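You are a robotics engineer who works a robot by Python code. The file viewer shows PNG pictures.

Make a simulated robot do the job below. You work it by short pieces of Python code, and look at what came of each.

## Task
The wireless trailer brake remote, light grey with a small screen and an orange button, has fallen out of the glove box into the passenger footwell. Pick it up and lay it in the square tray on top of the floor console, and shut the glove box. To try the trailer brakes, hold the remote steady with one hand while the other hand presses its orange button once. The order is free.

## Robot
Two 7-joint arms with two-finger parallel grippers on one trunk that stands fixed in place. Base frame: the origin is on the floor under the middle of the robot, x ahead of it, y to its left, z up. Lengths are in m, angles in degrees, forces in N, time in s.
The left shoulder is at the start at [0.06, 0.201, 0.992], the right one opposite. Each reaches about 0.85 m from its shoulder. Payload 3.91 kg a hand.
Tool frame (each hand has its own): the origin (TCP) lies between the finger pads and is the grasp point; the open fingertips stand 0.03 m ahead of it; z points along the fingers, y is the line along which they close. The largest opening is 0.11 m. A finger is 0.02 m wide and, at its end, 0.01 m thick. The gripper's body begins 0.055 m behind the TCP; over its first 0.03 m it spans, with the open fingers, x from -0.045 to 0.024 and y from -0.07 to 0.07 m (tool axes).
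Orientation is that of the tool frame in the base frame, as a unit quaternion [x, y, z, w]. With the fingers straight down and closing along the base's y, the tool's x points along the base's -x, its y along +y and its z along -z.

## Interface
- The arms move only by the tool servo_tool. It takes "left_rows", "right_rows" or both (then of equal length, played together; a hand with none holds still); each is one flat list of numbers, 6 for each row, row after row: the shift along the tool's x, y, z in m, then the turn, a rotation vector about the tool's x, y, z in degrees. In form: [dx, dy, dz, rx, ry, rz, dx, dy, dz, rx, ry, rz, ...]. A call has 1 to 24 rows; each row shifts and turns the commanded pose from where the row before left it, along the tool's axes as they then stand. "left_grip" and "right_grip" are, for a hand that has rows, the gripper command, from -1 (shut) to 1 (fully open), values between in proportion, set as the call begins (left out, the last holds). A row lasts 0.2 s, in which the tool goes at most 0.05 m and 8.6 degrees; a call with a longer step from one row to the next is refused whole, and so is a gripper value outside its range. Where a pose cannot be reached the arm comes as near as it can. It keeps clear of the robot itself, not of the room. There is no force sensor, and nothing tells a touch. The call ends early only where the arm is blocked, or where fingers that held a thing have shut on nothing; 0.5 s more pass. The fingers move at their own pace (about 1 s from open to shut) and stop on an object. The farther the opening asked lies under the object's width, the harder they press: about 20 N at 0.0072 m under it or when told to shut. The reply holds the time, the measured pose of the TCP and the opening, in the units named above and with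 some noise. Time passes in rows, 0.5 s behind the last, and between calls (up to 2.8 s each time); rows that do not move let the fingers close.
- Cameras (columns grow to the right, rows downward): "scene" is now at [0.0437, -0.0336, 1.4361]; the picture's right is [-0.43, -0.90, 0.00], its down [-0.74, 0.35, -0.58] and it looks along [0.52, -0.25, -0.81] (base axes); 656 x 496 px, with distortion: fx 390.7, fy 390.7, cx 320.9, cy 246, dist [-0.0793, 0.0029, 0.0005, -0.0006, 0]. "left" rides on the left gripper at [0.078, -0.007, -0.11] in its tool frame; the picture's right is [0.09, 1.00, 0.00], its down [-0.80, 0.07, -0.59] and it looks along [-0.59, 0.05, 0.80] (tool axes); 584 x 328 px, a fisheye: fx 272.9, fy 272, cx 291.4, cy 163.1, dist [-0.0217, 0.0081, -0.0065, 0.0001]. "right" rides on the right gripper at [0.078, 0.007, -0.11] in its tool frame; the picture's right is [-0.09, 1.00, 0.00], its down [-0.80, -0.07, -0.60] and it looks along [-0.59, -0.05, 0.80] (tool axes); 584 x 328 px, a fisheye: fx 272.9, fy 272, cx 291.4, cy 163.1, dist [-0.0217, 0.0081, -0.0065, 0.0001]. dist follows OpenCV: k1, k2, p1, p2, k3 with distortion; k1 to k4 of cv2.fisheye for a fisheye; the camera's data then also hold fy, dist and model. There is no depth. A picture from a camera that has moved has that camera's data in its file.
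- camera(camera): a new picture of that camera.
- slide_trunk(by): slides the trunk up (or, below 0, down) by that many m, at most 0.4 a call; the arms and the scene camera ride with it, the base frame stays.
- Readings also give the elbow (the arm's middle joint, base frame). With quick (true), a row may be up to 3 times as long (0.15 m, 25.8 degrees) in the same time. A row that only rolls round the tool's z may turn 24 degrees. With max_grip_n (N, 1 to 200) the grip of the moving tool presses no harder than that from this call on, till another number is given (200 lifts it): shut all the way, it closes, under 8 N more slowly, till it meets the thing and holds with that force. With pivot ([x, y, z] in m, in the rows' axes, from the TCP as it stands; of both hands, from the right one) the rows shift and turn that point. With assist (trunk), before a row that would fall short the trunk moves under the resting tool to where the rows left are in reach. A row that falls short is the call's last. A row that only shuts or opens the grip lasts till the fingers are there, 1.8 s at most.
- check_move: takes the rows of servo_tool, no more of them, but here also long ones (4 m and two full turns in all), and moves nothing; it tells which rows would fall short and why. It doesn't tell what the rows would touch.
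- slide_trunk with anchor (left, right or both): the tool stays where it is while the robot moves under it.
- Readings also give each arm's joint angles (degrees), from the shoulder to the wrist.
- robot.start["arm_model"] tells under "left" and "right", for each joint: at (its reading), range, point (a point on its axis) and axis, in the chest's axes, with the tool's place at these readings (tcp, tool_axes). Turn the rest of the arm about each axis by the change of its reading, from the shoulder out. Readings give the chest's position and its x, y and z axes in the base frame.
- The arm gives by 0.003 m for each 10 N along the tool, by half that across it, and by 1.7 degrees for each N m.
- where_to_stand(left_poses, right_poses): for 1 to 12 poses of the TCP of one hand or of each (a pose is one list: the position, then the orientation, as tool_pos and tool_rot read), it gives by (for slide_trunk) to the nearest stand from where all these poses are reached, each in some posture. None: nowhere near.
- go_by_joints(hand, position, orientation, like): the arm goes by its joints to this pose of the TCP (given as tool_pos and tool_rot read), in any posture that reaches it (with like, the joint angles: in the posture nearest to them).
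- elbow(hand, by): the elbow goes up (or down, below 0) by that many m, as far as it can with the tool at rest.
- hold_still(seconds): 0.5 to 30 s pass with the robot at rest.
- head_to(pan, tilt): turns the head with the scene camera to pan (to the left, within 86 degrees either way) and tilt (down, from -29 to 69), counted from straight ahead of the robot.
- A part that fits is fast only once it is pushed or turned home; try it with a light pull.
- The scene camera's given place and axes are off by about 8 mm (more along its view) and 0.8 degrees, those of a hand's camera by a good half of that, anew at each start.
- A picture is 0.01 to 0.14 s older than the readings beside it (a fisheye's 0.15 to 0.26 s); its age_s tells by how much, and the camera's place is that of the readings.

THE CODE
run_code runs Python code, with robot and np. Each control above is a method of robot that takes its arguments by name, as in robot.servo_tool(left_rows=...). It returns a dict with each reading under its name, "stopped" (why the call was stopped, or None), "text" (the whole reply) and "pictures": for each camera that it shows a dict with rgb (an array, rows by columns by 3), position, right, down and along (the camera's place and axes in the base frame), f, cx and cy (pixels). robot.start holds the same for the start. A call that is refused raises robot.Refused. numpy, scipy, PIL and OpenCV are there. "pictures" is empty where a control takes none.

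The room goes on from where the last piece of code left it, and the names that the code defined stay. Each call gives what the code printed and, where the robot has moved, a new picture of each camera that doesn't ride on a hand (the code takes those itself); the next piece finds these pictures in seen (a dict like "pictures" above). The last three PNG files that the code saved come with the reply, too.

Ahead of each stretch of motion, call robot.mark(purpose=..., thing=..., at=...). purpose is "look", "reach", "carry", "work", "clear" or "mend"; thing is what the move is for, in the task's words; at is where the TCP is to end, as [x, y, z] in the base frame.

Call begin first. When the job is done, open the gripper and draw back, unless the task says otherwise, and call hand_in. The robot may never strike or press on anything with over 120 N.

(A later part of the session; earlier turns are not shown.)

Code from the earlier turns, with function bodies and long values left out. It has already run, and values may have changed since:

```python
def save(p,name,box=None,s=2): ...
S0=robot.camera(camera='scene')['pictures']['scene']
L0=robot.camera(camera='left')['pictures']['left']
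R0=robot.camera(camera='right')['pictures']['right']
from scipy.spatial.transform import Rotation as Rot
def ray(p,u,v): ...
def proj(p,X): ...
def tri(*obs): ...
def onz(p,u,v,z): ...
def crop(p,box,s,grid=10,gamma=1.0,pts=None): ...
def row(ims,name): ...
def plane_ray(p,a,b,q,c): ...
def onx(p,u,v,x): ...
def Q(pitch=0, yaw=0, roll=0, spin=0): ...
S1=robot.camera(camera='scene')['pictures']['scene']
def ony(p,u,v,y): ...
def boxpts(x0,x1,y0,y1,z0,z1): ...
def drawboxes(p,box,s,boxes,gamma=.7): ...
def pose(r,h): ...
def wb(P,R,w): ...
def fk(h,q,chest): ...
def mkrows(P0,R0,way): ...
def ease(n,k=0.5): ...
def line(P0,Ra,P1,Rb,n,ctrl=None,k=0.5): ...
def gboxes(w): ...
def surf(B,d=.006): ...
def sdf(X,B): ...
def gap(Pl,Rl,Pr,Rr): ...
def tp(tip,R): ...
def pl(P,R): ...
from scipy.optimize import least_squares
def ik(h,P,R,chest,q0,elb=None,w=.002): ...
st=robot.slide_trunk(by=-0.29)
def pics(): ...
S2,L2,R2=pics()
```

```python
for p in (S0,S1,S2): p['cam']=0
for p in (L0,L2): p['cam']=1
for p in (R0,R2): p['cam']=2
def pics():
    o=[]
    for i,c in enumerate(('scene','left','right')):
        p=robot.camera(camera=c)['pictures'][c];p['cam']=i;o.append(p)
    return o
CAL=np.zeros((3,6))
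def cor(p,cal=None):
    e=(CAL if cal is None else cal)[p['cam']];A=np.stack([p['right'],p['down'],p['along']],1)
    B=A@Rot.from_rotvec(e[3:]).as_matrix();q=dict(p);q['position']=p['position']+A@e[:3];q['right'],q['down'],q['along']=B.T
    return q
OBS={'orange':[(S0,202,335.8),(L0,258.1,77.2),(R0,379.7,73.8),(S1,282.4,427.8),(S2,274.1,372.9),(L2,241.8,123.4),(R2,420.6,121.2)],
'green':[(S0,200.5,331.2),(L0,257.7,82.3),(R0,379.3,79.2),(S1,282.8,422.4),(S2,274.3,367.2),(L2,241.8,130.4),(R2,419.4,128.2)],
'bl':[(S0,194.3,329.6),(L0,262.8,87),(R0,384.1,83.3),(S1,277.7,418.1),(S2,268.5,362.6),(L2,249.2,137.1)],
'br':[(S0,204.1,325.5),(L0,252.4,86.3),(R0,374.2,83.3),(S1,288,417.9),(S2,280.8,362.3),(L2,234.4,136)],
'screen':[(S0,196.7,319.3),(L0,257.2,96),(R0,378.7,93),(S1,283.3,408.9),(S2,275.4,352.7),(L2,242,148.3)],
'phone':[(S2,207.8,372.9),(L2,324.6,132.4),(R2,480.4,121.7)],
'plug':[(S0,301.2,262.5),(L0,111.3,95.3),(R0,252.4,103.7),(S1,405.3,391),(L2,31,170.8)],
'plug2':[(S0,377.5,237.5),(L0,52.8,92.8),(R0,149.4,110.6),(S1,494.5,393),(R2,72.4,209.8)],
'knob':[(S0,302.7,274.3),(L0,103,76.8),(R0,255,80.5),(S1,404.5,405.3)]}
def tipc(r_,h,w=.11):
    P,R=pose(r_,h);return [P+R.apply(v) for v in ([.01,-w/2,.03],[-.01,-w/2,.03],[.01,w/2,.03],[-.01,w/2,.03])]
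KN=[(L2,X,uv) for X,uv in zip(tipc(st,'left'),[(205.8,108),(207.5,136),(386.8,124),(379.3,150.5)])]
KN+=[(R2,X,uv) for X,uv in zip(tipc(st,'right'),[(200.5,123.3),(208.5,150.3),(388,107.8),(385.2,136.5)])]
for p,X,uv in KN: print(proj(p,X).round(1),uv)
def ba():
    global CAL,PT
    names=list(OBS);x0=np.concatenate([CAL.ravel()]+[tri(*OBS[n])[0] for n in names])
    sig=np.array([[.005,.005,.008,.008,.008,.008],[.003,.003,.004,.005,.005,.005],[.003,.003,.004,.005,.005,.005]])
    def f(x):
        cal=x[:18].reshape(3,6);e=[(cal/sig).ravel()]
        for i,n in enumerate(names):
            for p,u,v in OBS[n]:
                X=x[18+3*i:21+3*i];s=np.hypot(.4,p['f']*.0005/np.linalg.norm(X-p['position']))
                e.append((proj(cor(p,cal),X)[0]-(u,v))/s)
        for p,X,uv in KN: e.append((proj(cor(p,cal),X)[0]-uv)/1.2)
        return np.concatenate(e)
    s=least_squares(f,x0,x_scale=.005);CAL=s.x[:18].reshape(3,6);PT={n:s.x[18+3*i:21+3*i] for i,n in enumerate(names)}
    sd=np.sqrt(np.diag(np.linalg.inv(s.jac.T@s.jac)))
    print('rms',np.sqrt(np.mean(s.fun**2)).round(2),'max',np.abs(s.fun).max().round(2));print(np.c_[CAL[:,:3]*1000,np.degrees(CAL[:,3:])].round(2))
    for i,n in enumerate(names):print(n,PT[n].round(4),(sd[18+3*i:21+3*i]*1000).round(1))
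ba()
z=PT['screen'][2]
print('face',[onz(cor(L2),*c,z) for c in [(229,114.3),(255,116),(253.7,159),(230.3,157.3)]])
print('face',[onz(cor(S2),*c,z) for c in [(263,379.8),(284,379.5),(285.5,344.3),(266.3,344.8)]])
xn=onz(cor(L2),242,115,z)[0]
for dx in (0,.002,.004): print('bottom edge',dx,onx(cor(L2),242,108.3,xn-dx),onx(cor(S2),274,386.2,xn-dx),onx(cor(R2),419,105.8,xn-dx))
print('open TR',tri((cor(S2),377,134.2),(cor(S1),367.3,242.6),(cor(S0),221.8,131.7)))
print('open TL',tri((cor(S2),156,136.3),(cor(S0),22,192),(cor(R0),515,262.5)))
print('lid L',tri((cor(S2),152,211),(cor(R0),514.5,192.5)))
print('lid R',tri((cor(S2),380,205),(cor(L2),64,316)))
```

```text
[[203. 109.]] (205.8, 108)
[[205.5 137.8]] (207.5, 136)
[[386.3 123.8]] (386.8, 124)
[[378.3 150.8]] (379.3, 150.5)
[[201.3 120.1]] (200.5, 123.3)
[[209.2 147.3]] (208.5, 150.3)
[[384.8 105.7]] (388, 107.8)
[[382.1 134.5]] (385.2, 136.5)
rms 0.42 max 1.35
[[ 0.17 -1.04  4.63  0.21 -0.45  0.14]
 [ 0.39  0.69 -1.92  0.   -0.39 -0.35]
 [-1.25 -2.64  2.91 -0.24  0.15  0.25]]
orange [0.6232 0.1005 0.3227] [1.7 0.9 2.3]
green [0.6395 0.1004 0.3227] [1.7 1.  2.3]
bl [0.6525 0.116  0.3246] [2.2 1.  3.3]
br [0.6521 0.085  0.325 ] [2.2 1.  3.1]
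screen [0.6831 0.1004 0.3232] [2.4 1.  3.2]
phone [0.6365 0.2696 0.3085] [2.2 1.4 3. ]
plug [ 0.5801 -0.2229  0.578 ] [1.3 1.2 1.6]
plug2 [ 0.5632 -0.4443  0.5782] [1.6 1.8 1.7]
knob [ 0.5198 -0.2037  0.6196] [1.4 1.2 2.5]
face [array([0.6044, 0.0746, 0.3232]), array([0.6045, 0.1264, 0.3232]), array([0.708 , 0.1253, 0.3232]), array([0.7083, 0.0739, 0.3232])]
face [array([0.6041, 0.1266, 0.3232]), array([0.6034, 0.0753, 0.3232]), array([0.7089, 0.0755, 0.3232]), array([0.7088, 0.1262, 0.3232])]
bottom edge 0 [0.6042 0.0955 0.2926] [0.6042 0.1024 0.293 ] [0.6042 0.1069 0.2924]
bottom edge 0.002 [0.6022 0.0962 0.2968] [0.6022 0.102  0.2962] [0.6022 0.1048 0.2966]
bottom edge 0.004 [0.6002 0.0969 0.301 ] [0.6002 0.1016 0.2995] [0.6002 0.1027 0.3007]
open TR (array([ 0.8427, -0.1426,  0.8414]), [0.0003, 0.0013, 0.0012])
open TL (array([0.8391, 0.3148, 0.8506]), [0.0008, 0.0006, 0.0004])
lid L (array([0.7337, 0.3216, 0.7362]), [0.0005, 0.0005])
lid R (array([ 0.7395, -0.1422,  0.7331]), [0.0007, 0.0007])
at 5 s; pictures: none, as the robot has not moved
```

```python
Pl,Rl=pose(st,'left');Pr,Rr=pose(st,'right')
goal=tp([.596,.1005,.362],Q(45))
way=line(Pr,Rr,goal,Q(45),14,ctrl=[.46,.03,.58])
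BL=gboxes(.11);SL=surf(BL);BR=gboxes(.11);SR=surf(BR)
ENV=[(.475,.80,-.48,-.15,.3,.59),(.505,.535,-.22,-.19,.57,.622),(.45,1.2,-.7,.45,.27,.303),(.73,.95,-.15,.325,.62,.745)]
print([(round(float(gap(Pl,Rl,P,R)),3),round(float(sdf(R.apply(SR)+P,ENV)),3)) for P,R in way])
rows=mkrows(Pr,Rr,way)
c=robot.check_move(right_rows=rows);print(c['text'])
ok=min(gap(Pl,Rl,P,R) for P,R in way)>.03 and min(sdf(R.apply(SR)+P,ENV) for P,R in way)>.018
if ok and 'every row' in c['text']:
    robot.mark(purpose="reach",thing="trailer brake remote",at=[0.615,0.1005,0.332])
    st=robot.servo_tool(right_rows=rows,right_grip=0.6);print(st['text'])
    S3,L3,R3=pics()
    crop(L3,(0,0,584,328),2,grid=50,gamma=.8).save('b.png')
    crop(cor(R3),(0,0,584,328),2,grid=50,gamma=.8,pts=[PT[k] for k in ('orange','green','bl','br','screen')]).save('c.png')
```

```text
[(0.169, 0.028), (0.151, 0.019), (0.13, 0.007), (0.109, 0.023), (0.086, 0.039), (0.069, 0.062), (0.055, 0.084), (0.045, 0.104), (0.036, 0.123), (0.02, 0.138), (0.014, 0.112), (0.027, 0.089), (0.053, 0.068), (0.074, 0.052)]
every row is in reach
at 5 s; pictures: scene
```

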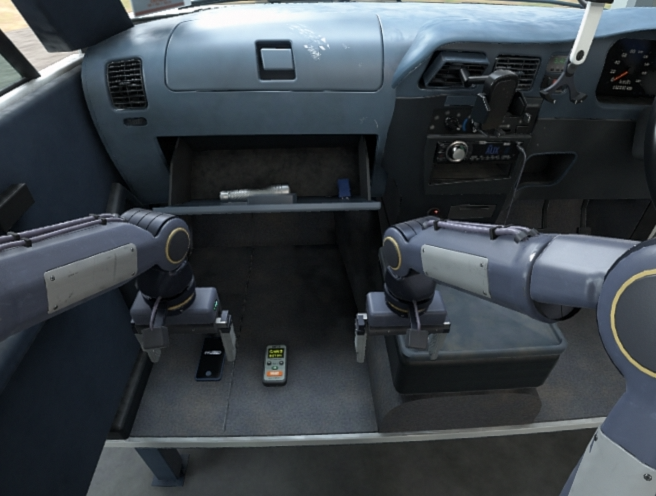

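```python
from scipy.interpolate import CubicSpline
from scipy.spatial.transform import RotationSpline
def spl(keys,n,k=.5,ts=None):
    P=np.array([a for a,b in keys],float);R=Rot.concatenate([b for a,b in keys])
    if ts is None:
        d=[max(np.linalg.norm(P[i+1]-P[i])/.05,np.degrees((R[i].inv()*R[i+1]).magnitude())/8.6) for i in range(len(P)-1)]
        ts=np.r_[0,np.cumsum(d)]/sum(d)
    cs=CubicSpline(ts,P,bc_type='natural');rs=RotationSpline(ts,R)
    return [(cs(min(s,1)),rs(min(s,1))) for s in ease(n,k)]
def mx(rows):
    a=np.array(rows).reshape(-1,6);return np.linalg.norm(a[:,:3],axis=1).max().round(3),np.linalg.norm(a[:,3:],axis=1).max().round(1)
way=spl([(Pr,Rr),([.455,-.04,.60],Q(9)),([.495,.025,.47],Q(29)),(goal,Q(45))],14)
print([(round(float(gap(Pl,Rl,P,R)),3),round(float(sdf(R.apply(SR)+P,ENV)),3)) for P,R in way])
rows=mkrows(Pr,Rr,way);print(mx(rows))
c=robot.check_move(right_rows=rows);print(c['text'])
ok=min(gap(Pl,Rl,P,R) for P,R in way)>.03 and min(sdf(R.apply(SR)+P,ENV) for P,R in way)>.016
if ok and 'every row' in c['text']:
    robot.mark(purpose="reach",thing="trailer brake remote",at=[0.615,0.1005,0.332])
    st=robot.servo_tool(right_rows=rows,right_grip=0.6);print(st['text'])
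    S3,L3,R3=pics()
    crop(L3,(0,0,584,328),2,grid=50,gamma=.8).save('b.png')
    crop(cor(R3),(0,0,584,328),2,grid=50,gamma=.8,pts=[PT[k] for k in ('orange','green','bl','br','screen')]).save('c.png')
```

```text
[(0.166, 0.029), (0.144, 0.021), (0.12, 0.016), (0.096, 0.034), (0.076, 0.05), (0.067, 0.067), (0.062, 0.08), (0.065, 0.093), (0.053, 0.107), (0.045, 0.105), (0.038, 0.087), (0.045, 0.072), (0.061, 0.061), (0.074, 0.052)]
(np.float64(0.037), np.float64(5.0))
every row is in reach
at 5 s; pictures: scene
```

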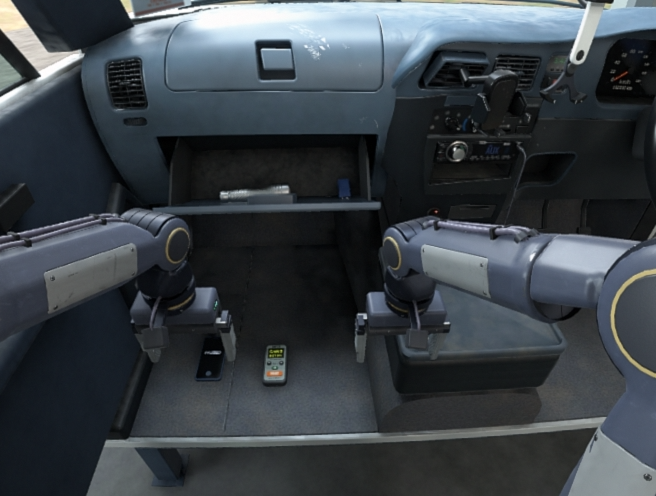

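```python
way=spl([(Pr,Rr),([.452,-.045,.612],Q(8)),([.495,.02,.47],Q(29)),(goal,Q(45))],13)
print([(round(float(gap(Pl,Rl,P,R)),3),round(float(sdf(R.apply(SR)+P,ENV)),3)) for P,R in way])
rows=mkrows(Pr,Rr,way);print(mx(rows))
c=robot.check_move(right_rows=rows);print(c['text'])
ok=min(gap(Pl,Rl,P,R) for P,R in way)>.03 and min(sdf(R.apply(SR)+P,ENV) for P,R in way)>.016
if ok and 'every row' in c['text']:
    robot.mark(purpose="reach",thing="trailer brake remote",at=[0.615,0.1005,0.332])
    st=robot.servo_tool(right_rows=rows,right_grip=0.6);print(st['text'])
    S3,L3,R3=pics()
    crop(L3,(0,0,584,328),2,grid=50,gamma=.8).save('b.png')
    crop(cor(R3),(0,0,584,328),2,grid=50,gamma=.8,pts=[PT[k] for k in ('orange','green','bl','br','screen')]).save('c.png')
```

```text
[(0.164, 0.03), (0.139, 0.023), (0.111, 0.023), (0.087, 0.042), (0.07, 0.057), (0.065, 0.071), (0.067, 0.084), (0.062, 0.097), (0.052, 0.111), (0.041, 0.09), (0.045, 0.074), (0.06, 0.061), (0.074, 0.052)]
(np.float64(0.041), np.float64(5.4))
every row is in reach
t: 8.4
left_tool_pos: [0.4422, 0.19, 0.6823]
left_tool_rot: [0.0, 1.0, -0.001, -0.001]
left_gripper_width: 0.11
left_joint angles: [-11.5, 19.7, -0.2, 98.5, -21.3, 67.4, 20.6]
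left_elbow: [0.1738, 0.2881, 1.0064]
right_tool_pos: [0.5751, 0.0992, 0.3826]
right_tool_rot: [0.001, 0.923, -0.001, 0.385]
right_gripper_width: 0.0878
right_joint angles: [-63.8, 100.5, -49.8, 77.6, -7.9, 0.1, 73.9]
right_elbow: [0.2017, 0.0997, 0.7474]
right joints allow a turn about the tool's z of: [270.0, -360.0]
trunk travel left (down, up): [-0.146, 0.444]
chest position: [0.0013, 0.0004, 0.702]
chest axes: [[1.0, 0.0, -0.0018], [0.0, 1.0, -0.0012], [0.0018, 0.0012, 1.0]]
head pan, tilt: [-2.1, 39.0]
at 8 s; pictures: scene, b.png, c.png
```

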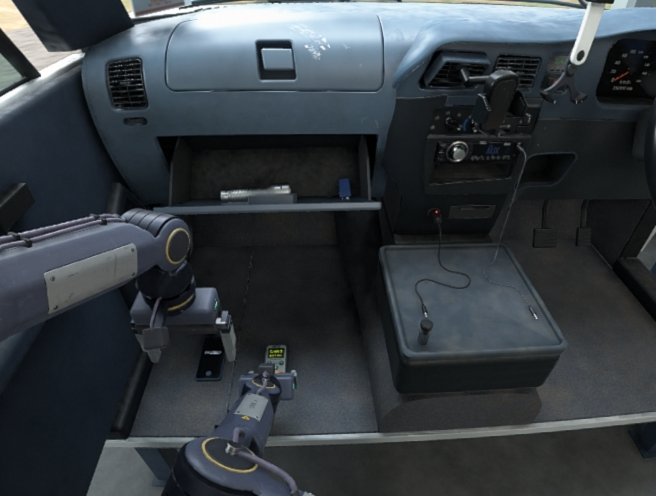

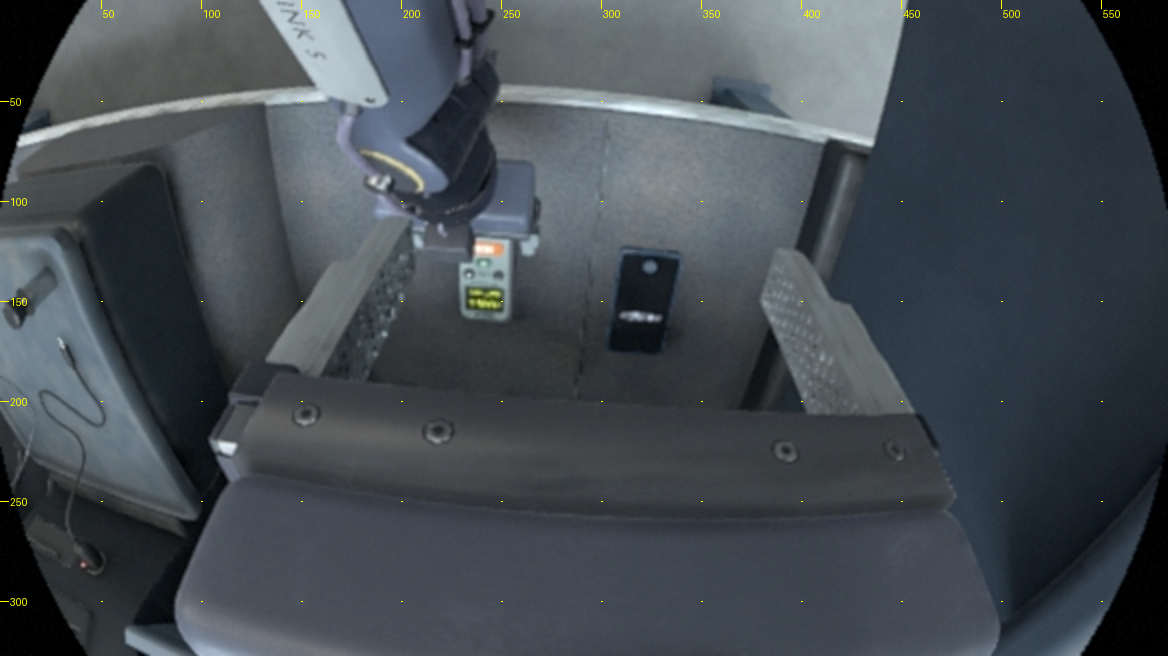

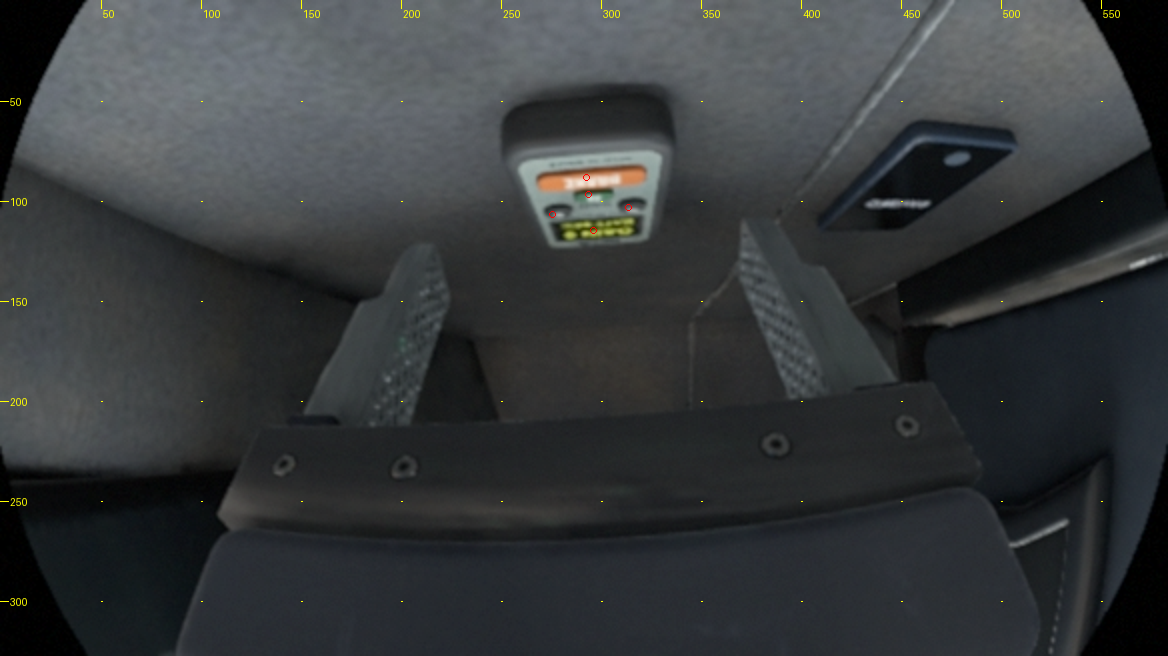

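```python
row([crop(R3,(240,30,350,135),8),crop(R3,(455,55,515,105),8)],'a.png')
Pr,Rr=pose(st,'right')
bx=[(Rr.apply(boxpts(*b))+Pr,c) for b,c in [((-.045,.024,-.07,.07,-.085,-.055),'red')]]
row([drawboxes(cor(L3),(160,55,280,165),7,bx),drawboxes(cor(S3),(225,340,310,450),7,bx)],'b.png')
crop(S3,(370,230,580,400),6,gamma=.7).save('c.png')
```

```text
at 8 s; pictures: a.png, b.png, c.png
```

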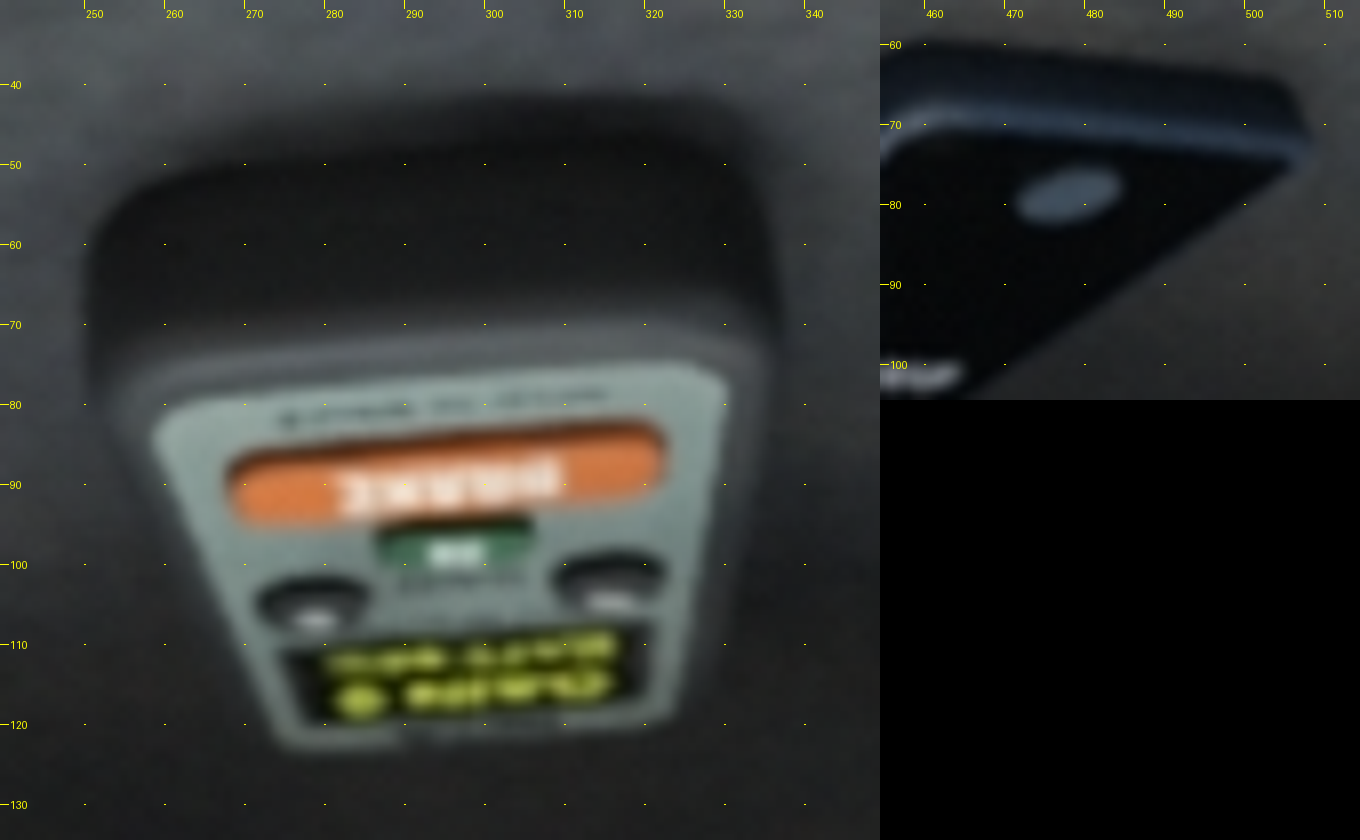

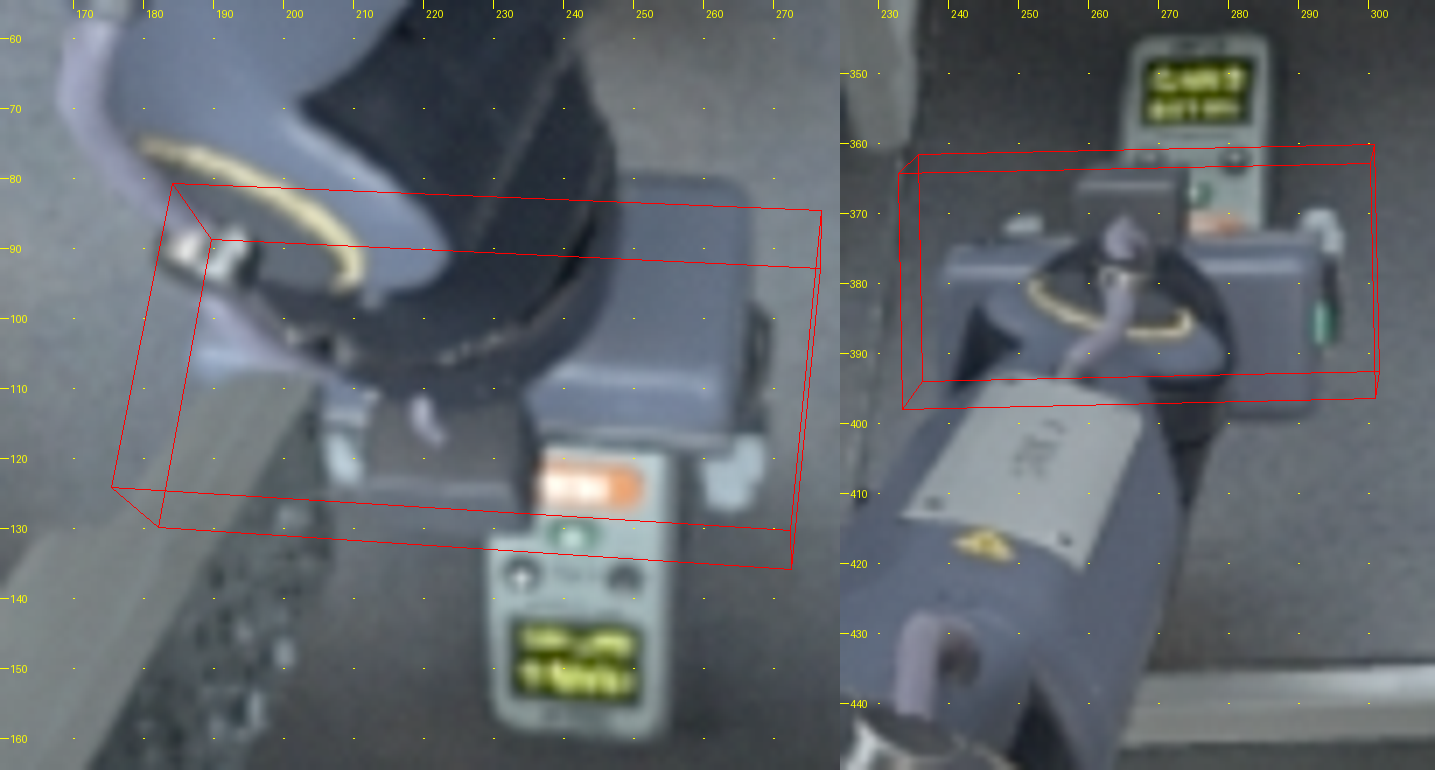

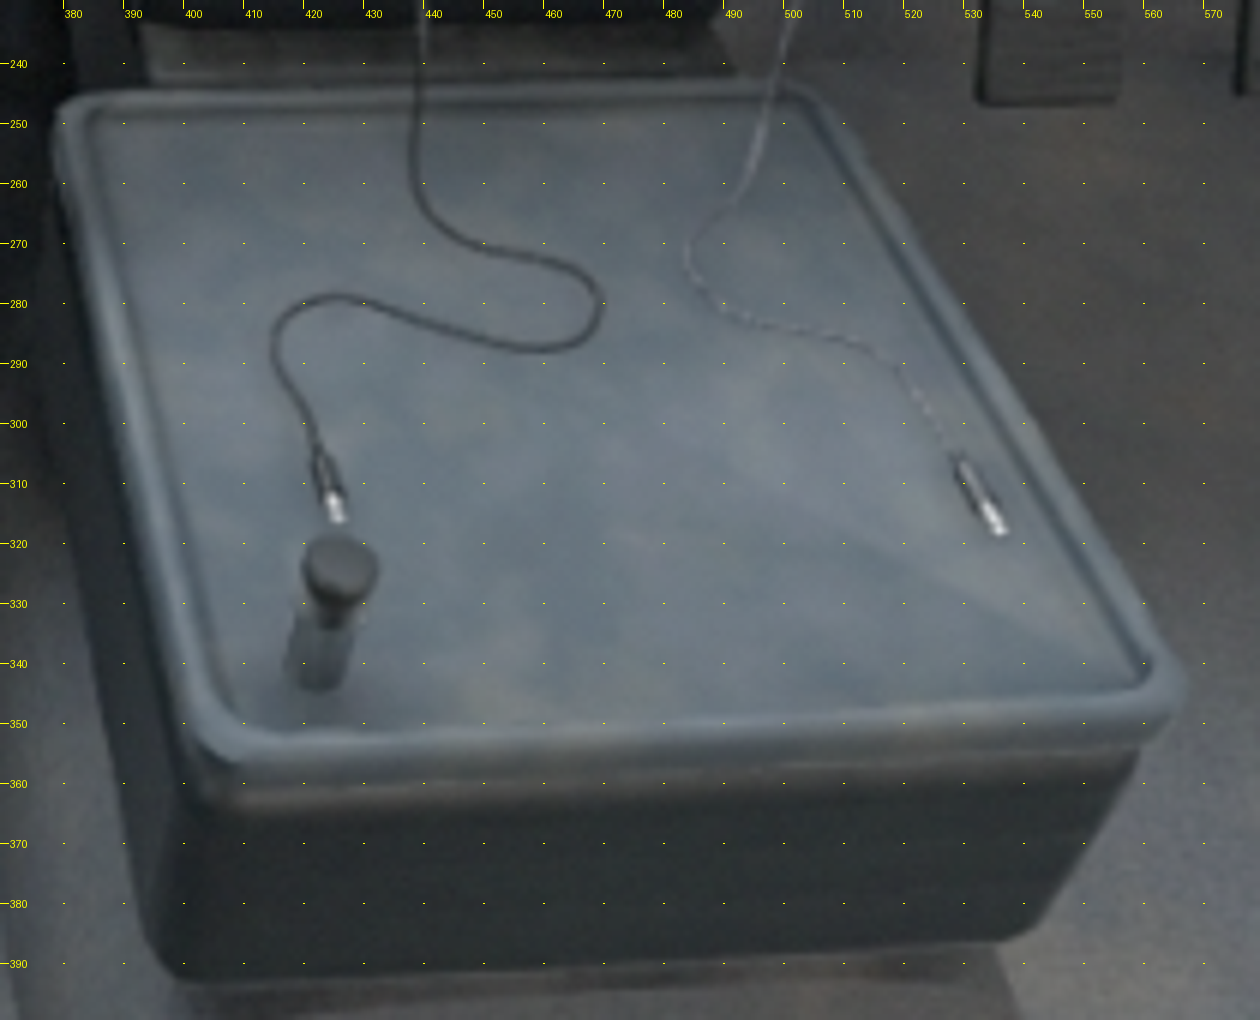

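```python
OBS['orange'].append((R3,295.3,89.6));OBS['green'].append((R3,296.3,98.3));OBS['bl'].append((R3,315.7,103.2));OBS['br'].append((R3,278.7,105.8));OBS['screen'].append((R3,298,114.3));OBS['phone'].append((R3,478,79))
OBS['plug'].append((S3,425.2,313.8));OBS['plug2'].append((S3,534.8,315.7));OBS['knob'].append((S3,426.2,323.3))
ba()
z=PT['screen'][2]
print('face near',onz(cor(R3),294,77,z),'far',onz(cor(R3),299,122.5,z),'sides',onz(cor(R3),262,95,z),onz(cor(R3),329,90,z))
xn=onz(cor(R3),294,77,z)[0]
for dx in (0,.002,.004): print('bottom',dx,onx(cor(R3),293,47,xn-dx),'widest',onx(cor(R3),249.5,68,xn+.006),onx(cor(R3),337.5,68,xn+.006))
print('phone bottom', onz(cor(R3),485,69,PT['phone'][2]-.001), onx(cor(R3),483,61.3,onz(cor(R3),485,69,PT['phone'][2]-.001)[0]))
zb=PT['orange'][2]
print('button',[onz(cor(R3),*c,zb) for c in [(295,85.5),(296,93.7),(268,91),(322.7,87)]],'base',onz(cor(R3),295,83.3,z))
print('green',[onz(cor(R3),*c,PT['green'][2]) for c in [(296,96),(296.5,100.5),(286.3,98.5),(306.3,97)]])
for nm,ob in [('nl',[(S0,294,299),(L0,126,54),(R0,277,52),(S3,405,352.5)]),('nr',[(S0,399,254),(L0,42,66),(R0,130,79),(S3,563,345)]),('fl',[(R0,292,186),(S3,381.5,246.5)]),('fr',[(S0,345,181),(L0,68,160),(S3,503,244)])]:
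    print(nm,tri(*[(cor(p),u,v) for p,u,v in ob]))
def gboxes(w):
    B=[(-.024,.025,-.06,.06,-.108,-.055),(-.045,-.02,-.018,.018,-.10,-.055),(.066,.097,-.017,.017,-.13,-.098),(.03,.07,-.008,.008,-.135,-.105),(-.037,.037,-.037,.037,-.24,-.108)]
    for s in (1,-1):
        for (x0,x1,a,b,z0,z1) in [(-.01,.01,0,.01,.005,.03),(-.01,.01,0,.017,-.055,.005),(-.014,.014,-.005,.016,-.07,-.05)]:
            y=sorted([s*(w/2+a),s*(w/2+b)]);B.append((x0,x1,*y,z0,z1))
    return B
BL=gboxes(0);SL=surf(BL);BR=gboxes(.056);SR=surf(BR)
for th,ut in [(45,.014),(48,.014)]:
    Rr_=Q(th);Pr_=np.array([ut,0,-.014])-Rr_.apply([0,0,.03])
    print('hold pitch',th,'tip u',ut,'cam floor',((Rr_.apply(SR)+Pr_)[SR[:,2]<-.05][:,2].min()+.025).round(3))
    for pt in (33,38,43):
        o=[]
        for yaw in (-180,-170,-160,-150):
            Rl_=Q(pt,yaw);o.append((yaw,round(float(gap(-Rl_.apply([.01,0,.03])-[0,0,.002],Rl_,Pr_,Rr_)),3)))
        print(pt,o)
```

```text
rms 0.5 max 1.51
[[ 0.43 -1.69  4.74  0.2  -0.53  0.13]
 [ 0.17  0.65 -2.08 -0.05 -0.26 -0.39]
 [-2.01 -2.74  2.26 -0.32  0.32  0.22]]
orange [0.6233 0.1018 0.3237] [1.1 0.5 0.9]
green [0.6395 0.1018 0.3241] [1.1 0.5 0.9]
bl [0.6531 0.1173 0.3245] [1.3 0.6 0.9]
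br [0.6532 0.0867 0.3242] [1.3 0.6 0.9]
screen [0.6839 0.1019 0.3229] [1.3 0.6 0.9]
phone [0.6367 0.27   0.3095] [1.1 0.9 1. ]
plug [ 0.581  -0.2223  0.5775] [1.2 0.9 1.4]
plug2 [ 0.5639 -0.4435  0.5784] [1.4 1.5 1.5]
knob [ 0.5205 -0.2028  0.6202] [1.2 0.9 2. ]
face near [0.6045 0.1022 0.3229] far [0.7108 0.102  0.3229] sides [0.63   0.0772 0.3229] [0.6306 0.1268 0.3229]
bottom 0 [0.6045 0.1031 0.2994] widest [0.6105 0.0719 0.3094] [0.6105 0.1321 0.3151]
bottom 0.002 [0.6025 0.1031 0.3007] widest [0.6105 0.0719 0.3094] [0.6105 0.1321 0.3151]
bottom 0.004 [0.6005 0.1032 0.3019] widest [0.6105 0.0719 0.3094] [0.6105 0.1321 0.3151]
phone bottom [0.6181 0.265  0.3085] [0.6181 0.2656 0.301 ]
button [array([0.6163, 0.1022, 0.3237]), array([0.6314, 0.1023, 0.3237]), array([0.6217, 0.0828, 0.3237]), array([0.6223, 0.1216, 0.3237])] base [0.6145 0.1024 0.3229]
green [array([0.6351, 0.1021, 0.3241]), array([0.6447, 0.1021, 0.3241]), array([0.6387, 0.0945, 0.3241]), array([0.6388, 0.1098, 0.3241])]
nl (array([ 0.4863, -0.1628,  0.5794]), [0.0014, 0.0032, 0.0024, 0.0024])
nr (array([ 0.4858, -0.4628,  0.5826]), [0.0037, 0.0034, 0.0008, 0.0006])
fl (array([ 0.7898, -0.1653,  0.5827]), [0.0001, 0.0001])
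fr (array([ 0.7812, -0.4578,  0.5905]), [0.0029, 0.0007, 0.0023])
hold pitch 45 tip u 0.014 cam floor 0.033
33 [(-180, 0.014), (-170, 0.014), (-160, 0.011), (-150, 0.009)]
38 [(-180, 0.016), (-170, 0.014), (-160, 0.011), (-150, 0.008)]
43 [(-180, 0.017), (-170, 0.014), (-160, 0.011), (-150, 0.008)]
hold pitch 48 tip u 0.014 cam floor 0.025
33 [(-180, 0.016), (-170, 0.015), (-160, 0.012), (-150, 0.01)]
38 [(-180, 0.017), (-170, 0.015), (-160, 0.012), (-150, 0.009)]
43 [(-180, 0.018), (-170, 0.015), (-160, 0.012), (-150, 0.009)]
at 8 s; pictures: none, as the robot has not moved
```

```python
def now(n=5):
    rs=[robot.camera(camera='right') for _ in range(n)]
    return rs
t_=robot.camera(camera='right');print([k for k in t_])
Pr,Rr=pose(st,'right')
G=tp([.637,.102,.3098],Q(45))
rows=mkrows(Pr,Rr,line(Pr,Rr,G,Q(45),5,k=.8));print(robot.check_move(right_rows=rows)['text'])
robot.mark(purpose="reach",thing="trailer brake remote",at=[float(x) for x in G])
st=robot.servo_tool(right_rows=rows);print(st['text'],G)
if st['stopped'] is None and np.linalg.norm(pose(st,'right')[0]-G)<.003:
    R4a=pics()[2]
    st=robot.servo_tool(right_rows=[0]*6,right_grip=-1);print(st['text'])
S4,L4,R4=pics()
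crop(L4,(160,60,320,180),6,gamma=.8).save('b.png')
crop(cor(R4),(180,60,420,230),5,gamma=.7,pts=[PT[k] for k in ('orange','green','bl','br','screen')]).save('c.png')
```

```text
['stopped', 'text', 'taken', 'pictures']
every row is in reach
t: 10.5
left_tool_pos: [0.4422, 0.19, 0.6823]
left_tool_rot: [0.0, 1.0, -0.001, -0.001]
left_gripper_width: 0.11
left_joint angles: [-11.5, 19.7, -0.2, 98.5, -21.3, 67.4, 20.6]
left_elbow: [0.1738, 0.2881, 1.0064]
right_tool_pos: [0.6176, 0.1036, 0.3316]
right_tool_rot: [0.0, 0.923, 0.0, 0.384]
right_gripper_width: 0.0878
right_joint angles: [-54.8, 108.5, -51.6, 61.5, -7.0, 4.3, 73.6]
right_elbow: [0.2464, 0.0792, 0.6922]
right joints allow a turn about the tool's z of: [170.0, -300.0]
trunk travel left (down, up): [-0.146, 0.444]
chest position: [0.0014, 0.0003, 0.702]
chest axes: [[1.0, 0.0, -0.0019], [0.0, 1.0, -0.0012], [0.0019, 0.0012, 1.0]]
head pan, tilt: [-2.1, 39.0] [0.6157868 0.102     0.3310132]
t: 11.7
left_tool_pos: [0.4423, 0.19, 0.6822]
left_tool_rot: [0.0, 1.0, -0.001, -0.001]
left_gripper_width: 0.11
left_joint angles: [-11.5, 19.7, -0.2, 98.5, -21.3, 67.4, 20.6]
left_elbow: [0.1738, 0.2881, 1.0064]
right_tool_pos: [0.6178, 0.1038, 0.3318]
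right_tool_rot: [0.002, 0.924, 0.0, 0.383]
right_gripper_width: 0.0621
right_joint angles: [-54.7, 108.3, -51.4, 61.5, -7.1, 4.3, 73.4]
right_elbow: [0.2459, 0.082, 0.6936]
right joints allow a turn about the tool's z of: [170.0, -300.0]
trunk travel left (down, up): [-0.146, 0.444]
chest position: [0.0014, 0.0003, 0.702]
chest axes: [[1.0, 0.0, -0.002], [0.0, 1.0, -0.0012], [0.002, 0.0012, 1.0]]
head pan, tilt: [-2.1, 39.0]
at 12 s; pictures: scene, b.png, c.png
```

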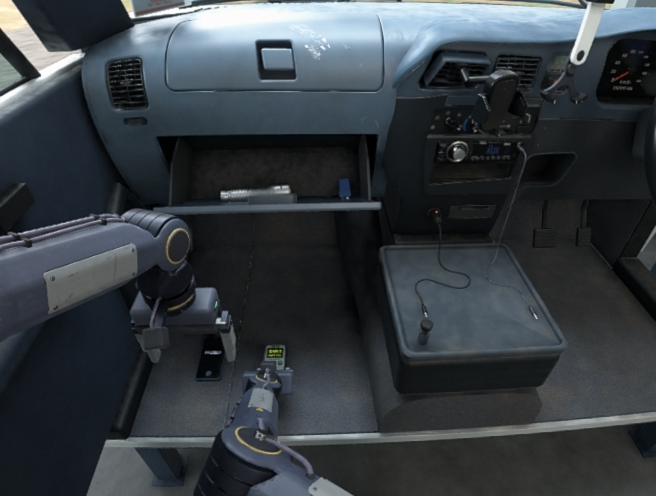

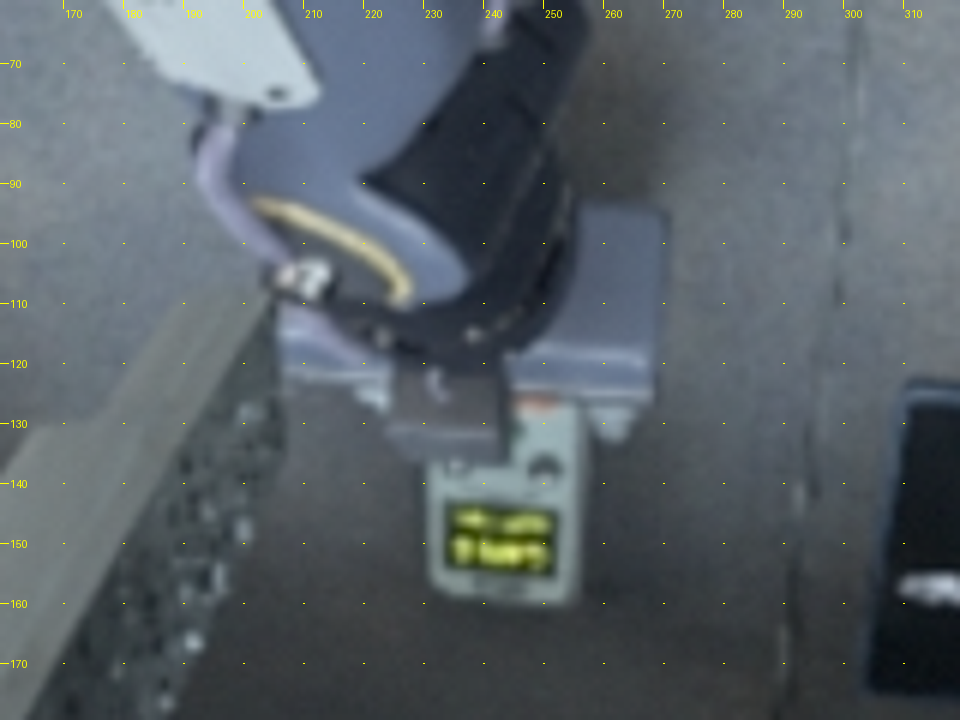

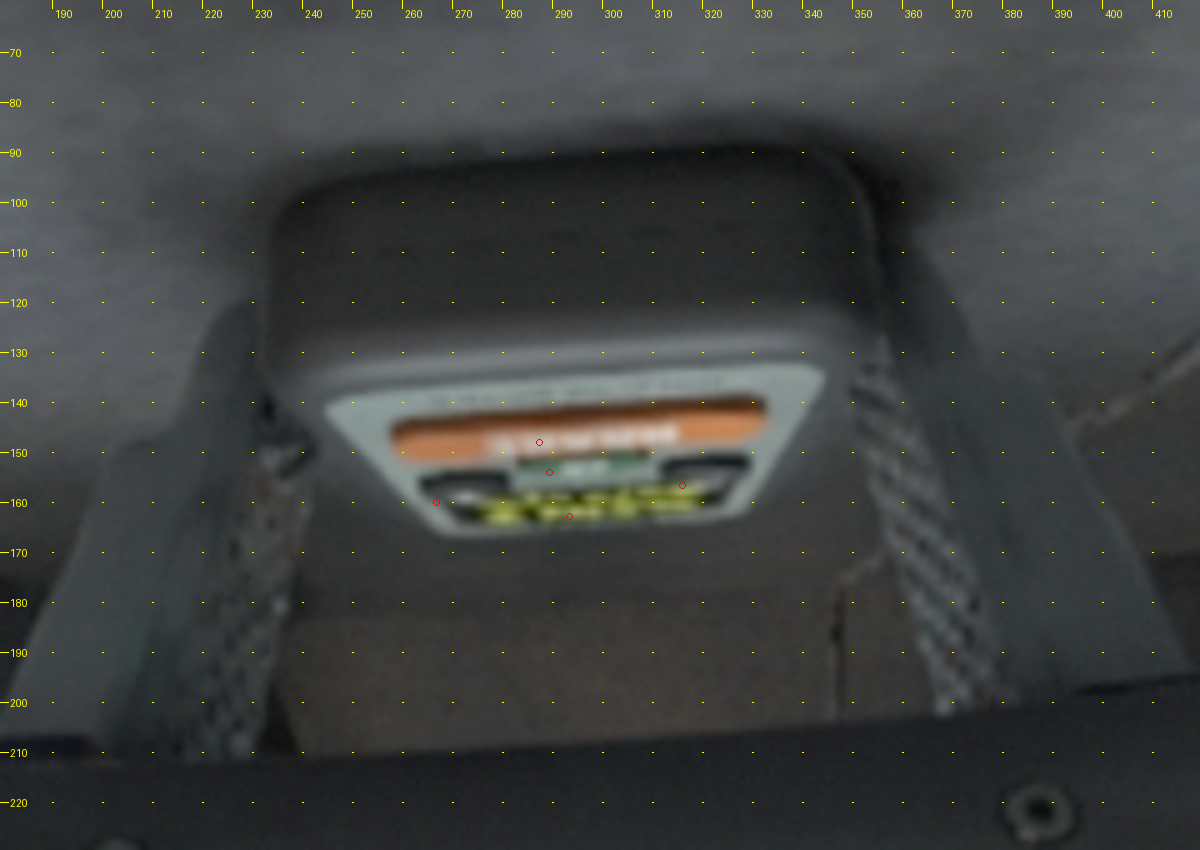

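```python
Pg,Rg=pose(st,'right');Pl,Rl=pose(st,'left')
REM=Rg.inv().apply(surf([(.600,.716,.073,.135,.300,.325)])-Pg)
BTN=Rg.inv().apply(np.array([.6233,.1045,.3237])-Pg);print('button in tool',BTN)
Rp=Q(45,90);Pp=np.array([.565,-.336,.575+.0237])-Rp.apply(BTN);print('place',Pp)
BL=gboxes(.11);SL=surf(BL);BR=gboxes(.062);SR=np.vstack([surf(BR),REM])
keys=[(Pg,Rg),([.585,.075,.39],Q(45,0)),([.535,0.0,.52],Q(45,8)),([.525,-.06,.67],Q(45,28)),([.54,-.20,.715],Q(45,62)),(Pp+[0,0,.05],Rp)]
W=spl(keys,24,k=.6)
for P,R in W: print(P.round(3),round(float(gap(Pl,Rl,P,R)),3),round(float(sdf(R.apply(SR)+P,ENV)),3))
rows=mkrows(Pg,Rg,W);print(mx(rows));c=robot.check_move(right_rows=rows);print(c['text'])
ok=min(gap(Pl,Rl,P,R) for P,R in W)>.03 and min(sdf(R.apply(SR)+P,ENV) for P,R in W[2:])>.02
if ok and 'every row' in c['text']:
    robot.mark(purpose="carry",thing="trailer brake remote to the console tray",at=[float(x) for x in Pp])
    st=robot.servo_tool(right_rows=rows[:6*11]);print(st['text'])
    S5,L5,R5=pics()
    crop(L5,(0,0,584,328),2,grid=50,gamma=.8).save('b.png')
    crop(R5,(180,60,420,230),5,gamma=.7).save('c.png')
```

```text
button in tool [0.00184582 0.00070791 0.00961467]
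place [ 0.56570791 -0.34149341  0.60680379]
[0.611 0.098 0.344] 0.114 0.009
[0.602 0.091 0.359] 0.097 0.024
[0.592 0.082 0.378] 0.079 0.043
[0.58  0.07  0.399] 0.061 0.064
[0.569 0.056 0.422] 0.049 0.087
[0.557 0.04  0.447] 0.057 0.112
[0.547 0.023 0.476] 0.073 0.107
[0.538 0.006 0.508] 0.086 0.087
[ 0.531 -0.01   0.544] 0.088 0.068
[ 0.527 -0.023  0.584] 0.097 0.057
[ 0.525 -0.037  0.623] 0.11 0.066
[ 0.525 -0.053  0.658] 0.129 0.072
[ 0.526 -0.073  0.686] 0.153 0.076
[ 0.528 -0.097  0.704] 0.18 0.076
[ 0.53  -0.125  0.715] 0.196 0.069
[ 0.534 -0.155  0.719] 0.211 0.066
[ 0.538 -0.185  0.718] 0.23 0.064
[ 0.542 -0.214  0.712] 0.252 0.058
[ 0.547 -0.242  0.703] 0.275 0.049
[ 0.552 -0.268  0.692] 0.298 0.038
[ 0.556 -0.291  0.682] 0.32 0.028
[ 0.56  -0.312  0.672] 0.34 0.018
[ 0.563 -0.328  0.663] 0.358 0.013
[ 0.566 -0.341  0.657] 0.372 0.024
(np.float64(0.042), np.float64(6.9))
every row is in reach
at 12 s; pictures: scene
```

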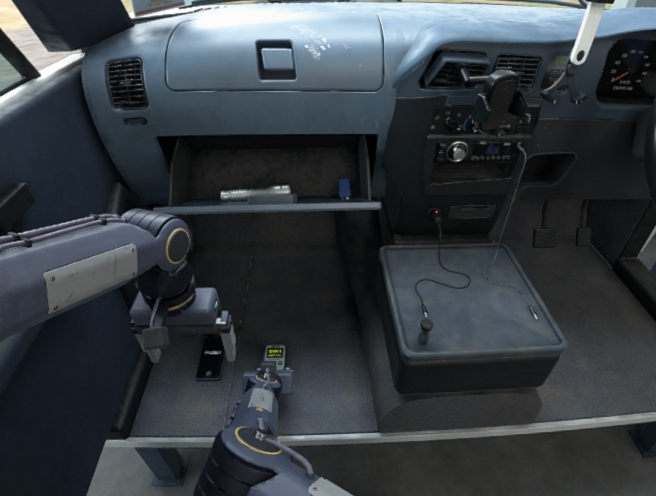

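```python
ptsw=[ony(cor(S3),*c,y) for c in [(644,150),(650,185),(648,115)] for y in (-.5,-.53,-.56,-.59,-.62)]
print(np.array(ptsw));print(proj(cor(R0),ptsw).round(0))
row([crop(cor(R0),(0,130,110,328),5,gamma=.6,pts=ptsw),crop(cor(S3),(560,40,656,240),5,gamma=.6),crop(cor(S1),(560,160,656,330),5,gamma=.6,pts=ptsw)],'a.png')
keys=[(Pg,Rg),([.585,.075,.39],Q(45,0)),([.535,0.0,.52],Q(45,8)),([.53,-.06,.66],Q(45,28)),([.565,-.19,.70],Q(45,58)),([.572,-.31,.69],Q(45,83)),(Pp+[0,0,.035],Rp)]
W=spl(keys,24,k=.6)
for P,R in W: print(P.round(3),round(float(gap(Pl,Rl,P,R)),3),round(float(sdf(R.apply(SR)+P,ENV)),3),(P+R.apply([0,0,-.205])).round(3))
```

```text
[[ 0.5706 -0.5     0.9352]
 [ 0.6008 -0.53    0.9212]
 [ 0.6309 -0.56    0.9071]
 [ 0.6611 -0.59    0.8931]
 [ 0.6912 -0.62    0.879 ]
 [ 0.5309 -0.5     0.8982]
 [ 0.5586 -0.53    0.8819]
 [ 0.5864 -0.56    0.8656]
 [ 0.6142 -0.59    0.8493]
 [ 0.6419 -0.62    0.833 ]
 [ 0.5925 -0.5     0.9813]
 [ 0.624  -0.53    0.97  ]
 [ 0.6555 -0.56    0.9587]
 [ 0.687  -0.59    0.9474]
 [ 0.7184 -0.62    0.9362]]
[[ 32. 248.]
 [ 39. 251.]
 [ 45. 254.]
 [ 50. 257.]
 [ 54. 259.]
 [ 29. 208.]
 [ 35. 213.]
 [ 41. 218.]
 [ 45. 222.]
 [ 49. 225.]
 [ 29. 283.]
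 [ 36. 285.]
 [ 42. 287.]
 [ 47. 289.]
 [ 51. 290.]]
[0.611 0.098 0.344] 0.114 0.009 [0.466 0.098 0.489]
[0.602 0.091 0.36 ] 0.097 0.025 [0.457 0.091 0.504]
[0.592 0.081 0.378] 0.079 0.043 [0.447 0.082 0.523]
[0.58  0.07  0.399] 0.06 0.064 [0.435 0.069 0.544]
[0.568 0.055 0.422] 0.049 0.087 [0.423 0.053 0.567]
[0.557 0.039 0.448] 0.058 0.113 [0.412 0.034 0.593]
[0.546 0.022 0.477] 0.073 0.106 [0.402 0.011 0.622]
[0.537 0.005 0.51 ] 0.086 0.086 [ 0.393 -0.013  0.654]
[ 0.531 -0.011  0.547] 0.089 0.066 [ 0.388 -0.038  0.692]
[ 0.527 -0.025  0.588] 0.099 0.056 [ 0.387 -0.064  0.733]
[ 0.527 -0.04   0.627] 0.115 0.067 [ 0.392 -0.093  0.772]
[ 0.53  -0.059  0.658] 0.137 0.067 [ 0.401 -0.126  0.803]
[ 0.536 -0.082  0.678] 0.166 0.065 [ 0.416 -0.164  0.823]
[ 0.545 -0.111  0.689] 0.198 0.059 [ 0.435 -0.206  0.834]
[ 0.554 -0.142  0.695] 0.22 0.051 [ 0.457 -0.25   0.84 ]
[ 0.562 -0.175  0.698] 0.24 0.045 [ 0.479 -0.294  0.843]
[ 0.568 -0.209  0.703] 0.262 0.049 [ 0.5   -0.336  0.848]
[ 0.572 -0.24   0.707] 0.285 0.054 [ 0.519 -0.375  0.852]
[ 0.573 -0.268  0.708] 0.307 0.057 [ 0.534 -0.408  0.853]
[ 0.573 -0.292  0.702] 0.326 0.052 [ 0.546 -0.434  0.847]
[ 0.572 -0.31   0.69 ] 0.342 0.039 [ 0.554 -0.454  0.835]
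[ 0.57  -0.324  0.673] 0.354 0.022 [ 0.56  -0.468  0.818]
[ 0.568 -0.334  0.656] 0.365 0.016 [ 0.563 -0.479  0.801]
[ 0.566 -0.341  0.642] 0.373 0.02 [ 0.566 -0.486  0.787]
at 12 s; pictures: a.png
```

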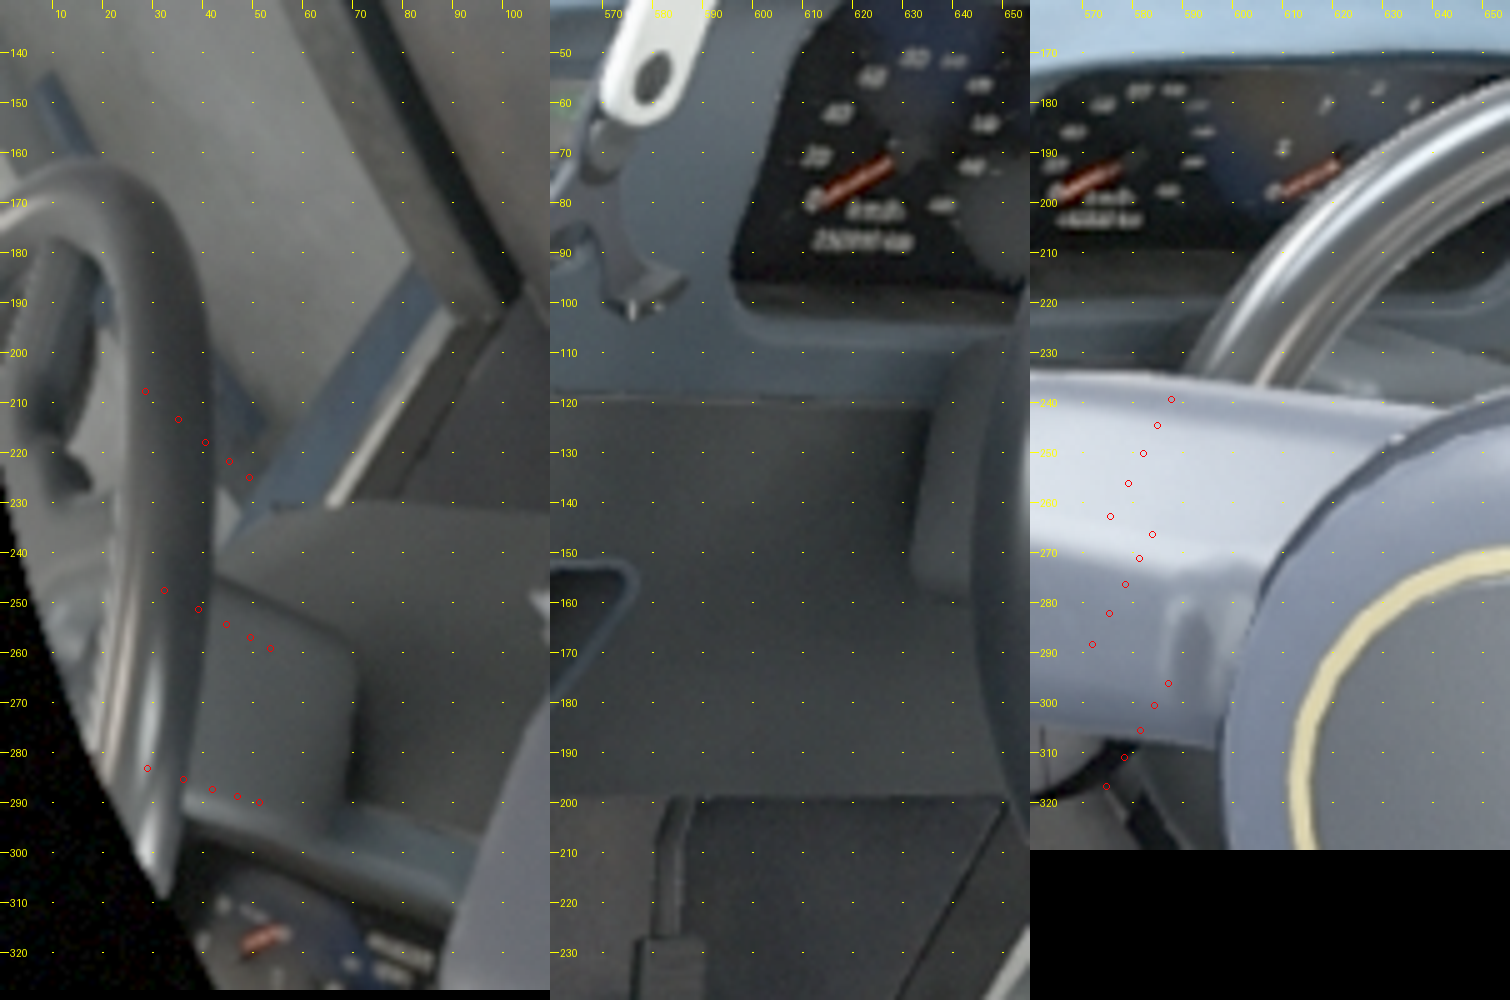

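```python
keys=[(Pg,Rg),([.585,.075,.39],Q(45,0)),([.535,0.0,.52],Q(45,8)),([.535,-.06,.655],Q(45,28)),([.575,-.19,.695],Q(45,58)),([.582,-.315,.675],Q(45,82)),(Pp+[0,0,.03],Rp)]
W=spl(keys,24,k=.6)
print([(round(float(gap(Pl,Rl,P,R)),3),round(float(sdf(R.apply(SR)+P,ENV)),3)) for P,R in W])
rows=mkrows(Pg,Rg,W);print(mx(rows));c=robot.check_move(right_rows=rows);print(c['text'])
if 'every row' in c['text']:
    robot.mark(purpose="carry",thing="trailer brake remote to the console tray",at=[float(x) for x in Pp])
    st=robot.servo_tool(right_rows=rows[:6*12]);print(st['text'],W[11][0])
    S5,L5,R5=pics()
    crop(L5,(0,0,584,328),2,grid=50,gamma=.8).save('b.png')
    crop(R5,(180,60,420,230),5,gamma=.7).save('c.png')
```

```text
[(0.114, 0.009), (0.098, 0.024), (0.08, 0.042), (0.061, 0.063), (0.049, 0.085), (0.056, 0.11), (0.071, 0.109), (0.087, 0.089), (0.088, 0.069), (0.098, 0.055), (0.114, 0.061), (0.135, 0.065), (0.162, 0.062), (0.194, 0.063), (0.219, 0.054), (0.239, 0.045), (0.263, 0.042), (0.287, 0.048), (0.311, 0.052), (0.331, 0.051), (0.346, 0.04), (0.358, 0.023), (0.366, 0.017), (0.374, 0.015)]
(np.float64(0.042), np.float64(6.8))
every row is in reach
t: 15.7
left_tool_pos: [0.4423, 0.1895, 0.6824]
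left_tool_rot: [0.0, 1.0, 0.0, -0.001]
left_gripper_width: 0.11
left_joint angles: [-11.5, 19.7, -0.2, 98.4, -21.3, 67.5, 20.5]
left_elbow: [0.1738, 0.2881, 1.0064]
right_tool_pos: [0.5313, -0.0577, 0.6528]
right_tool_rot: [-0.215, 0.899, 0.089, 0.371]
right_gripper_width: 0.0619
right_joint angles: [-22.1, 27.1, -6.0, 112.4, -68.6, 5.5, 50.3]
right_elbow: [0.2034, -0.2502, 1.0035]
right joints allow a turn about the tool's z of: [260.0, -230.0]
trunk travel left (down, up): [-0.146, 0.444]
chest position: [0.001, 0.0005, 0.7027]
chest axes: [[1.0, 0.0, -0.0019], [0.0, 1.0, -0.0002], [0.0019, 0.0002, 1.0]]
head pan, tilt: [-2.1, 39.0] [ 0.53389443 -0.0561416   0.64993561]
at 16 s; pictures: scene, b.png, c.png
```

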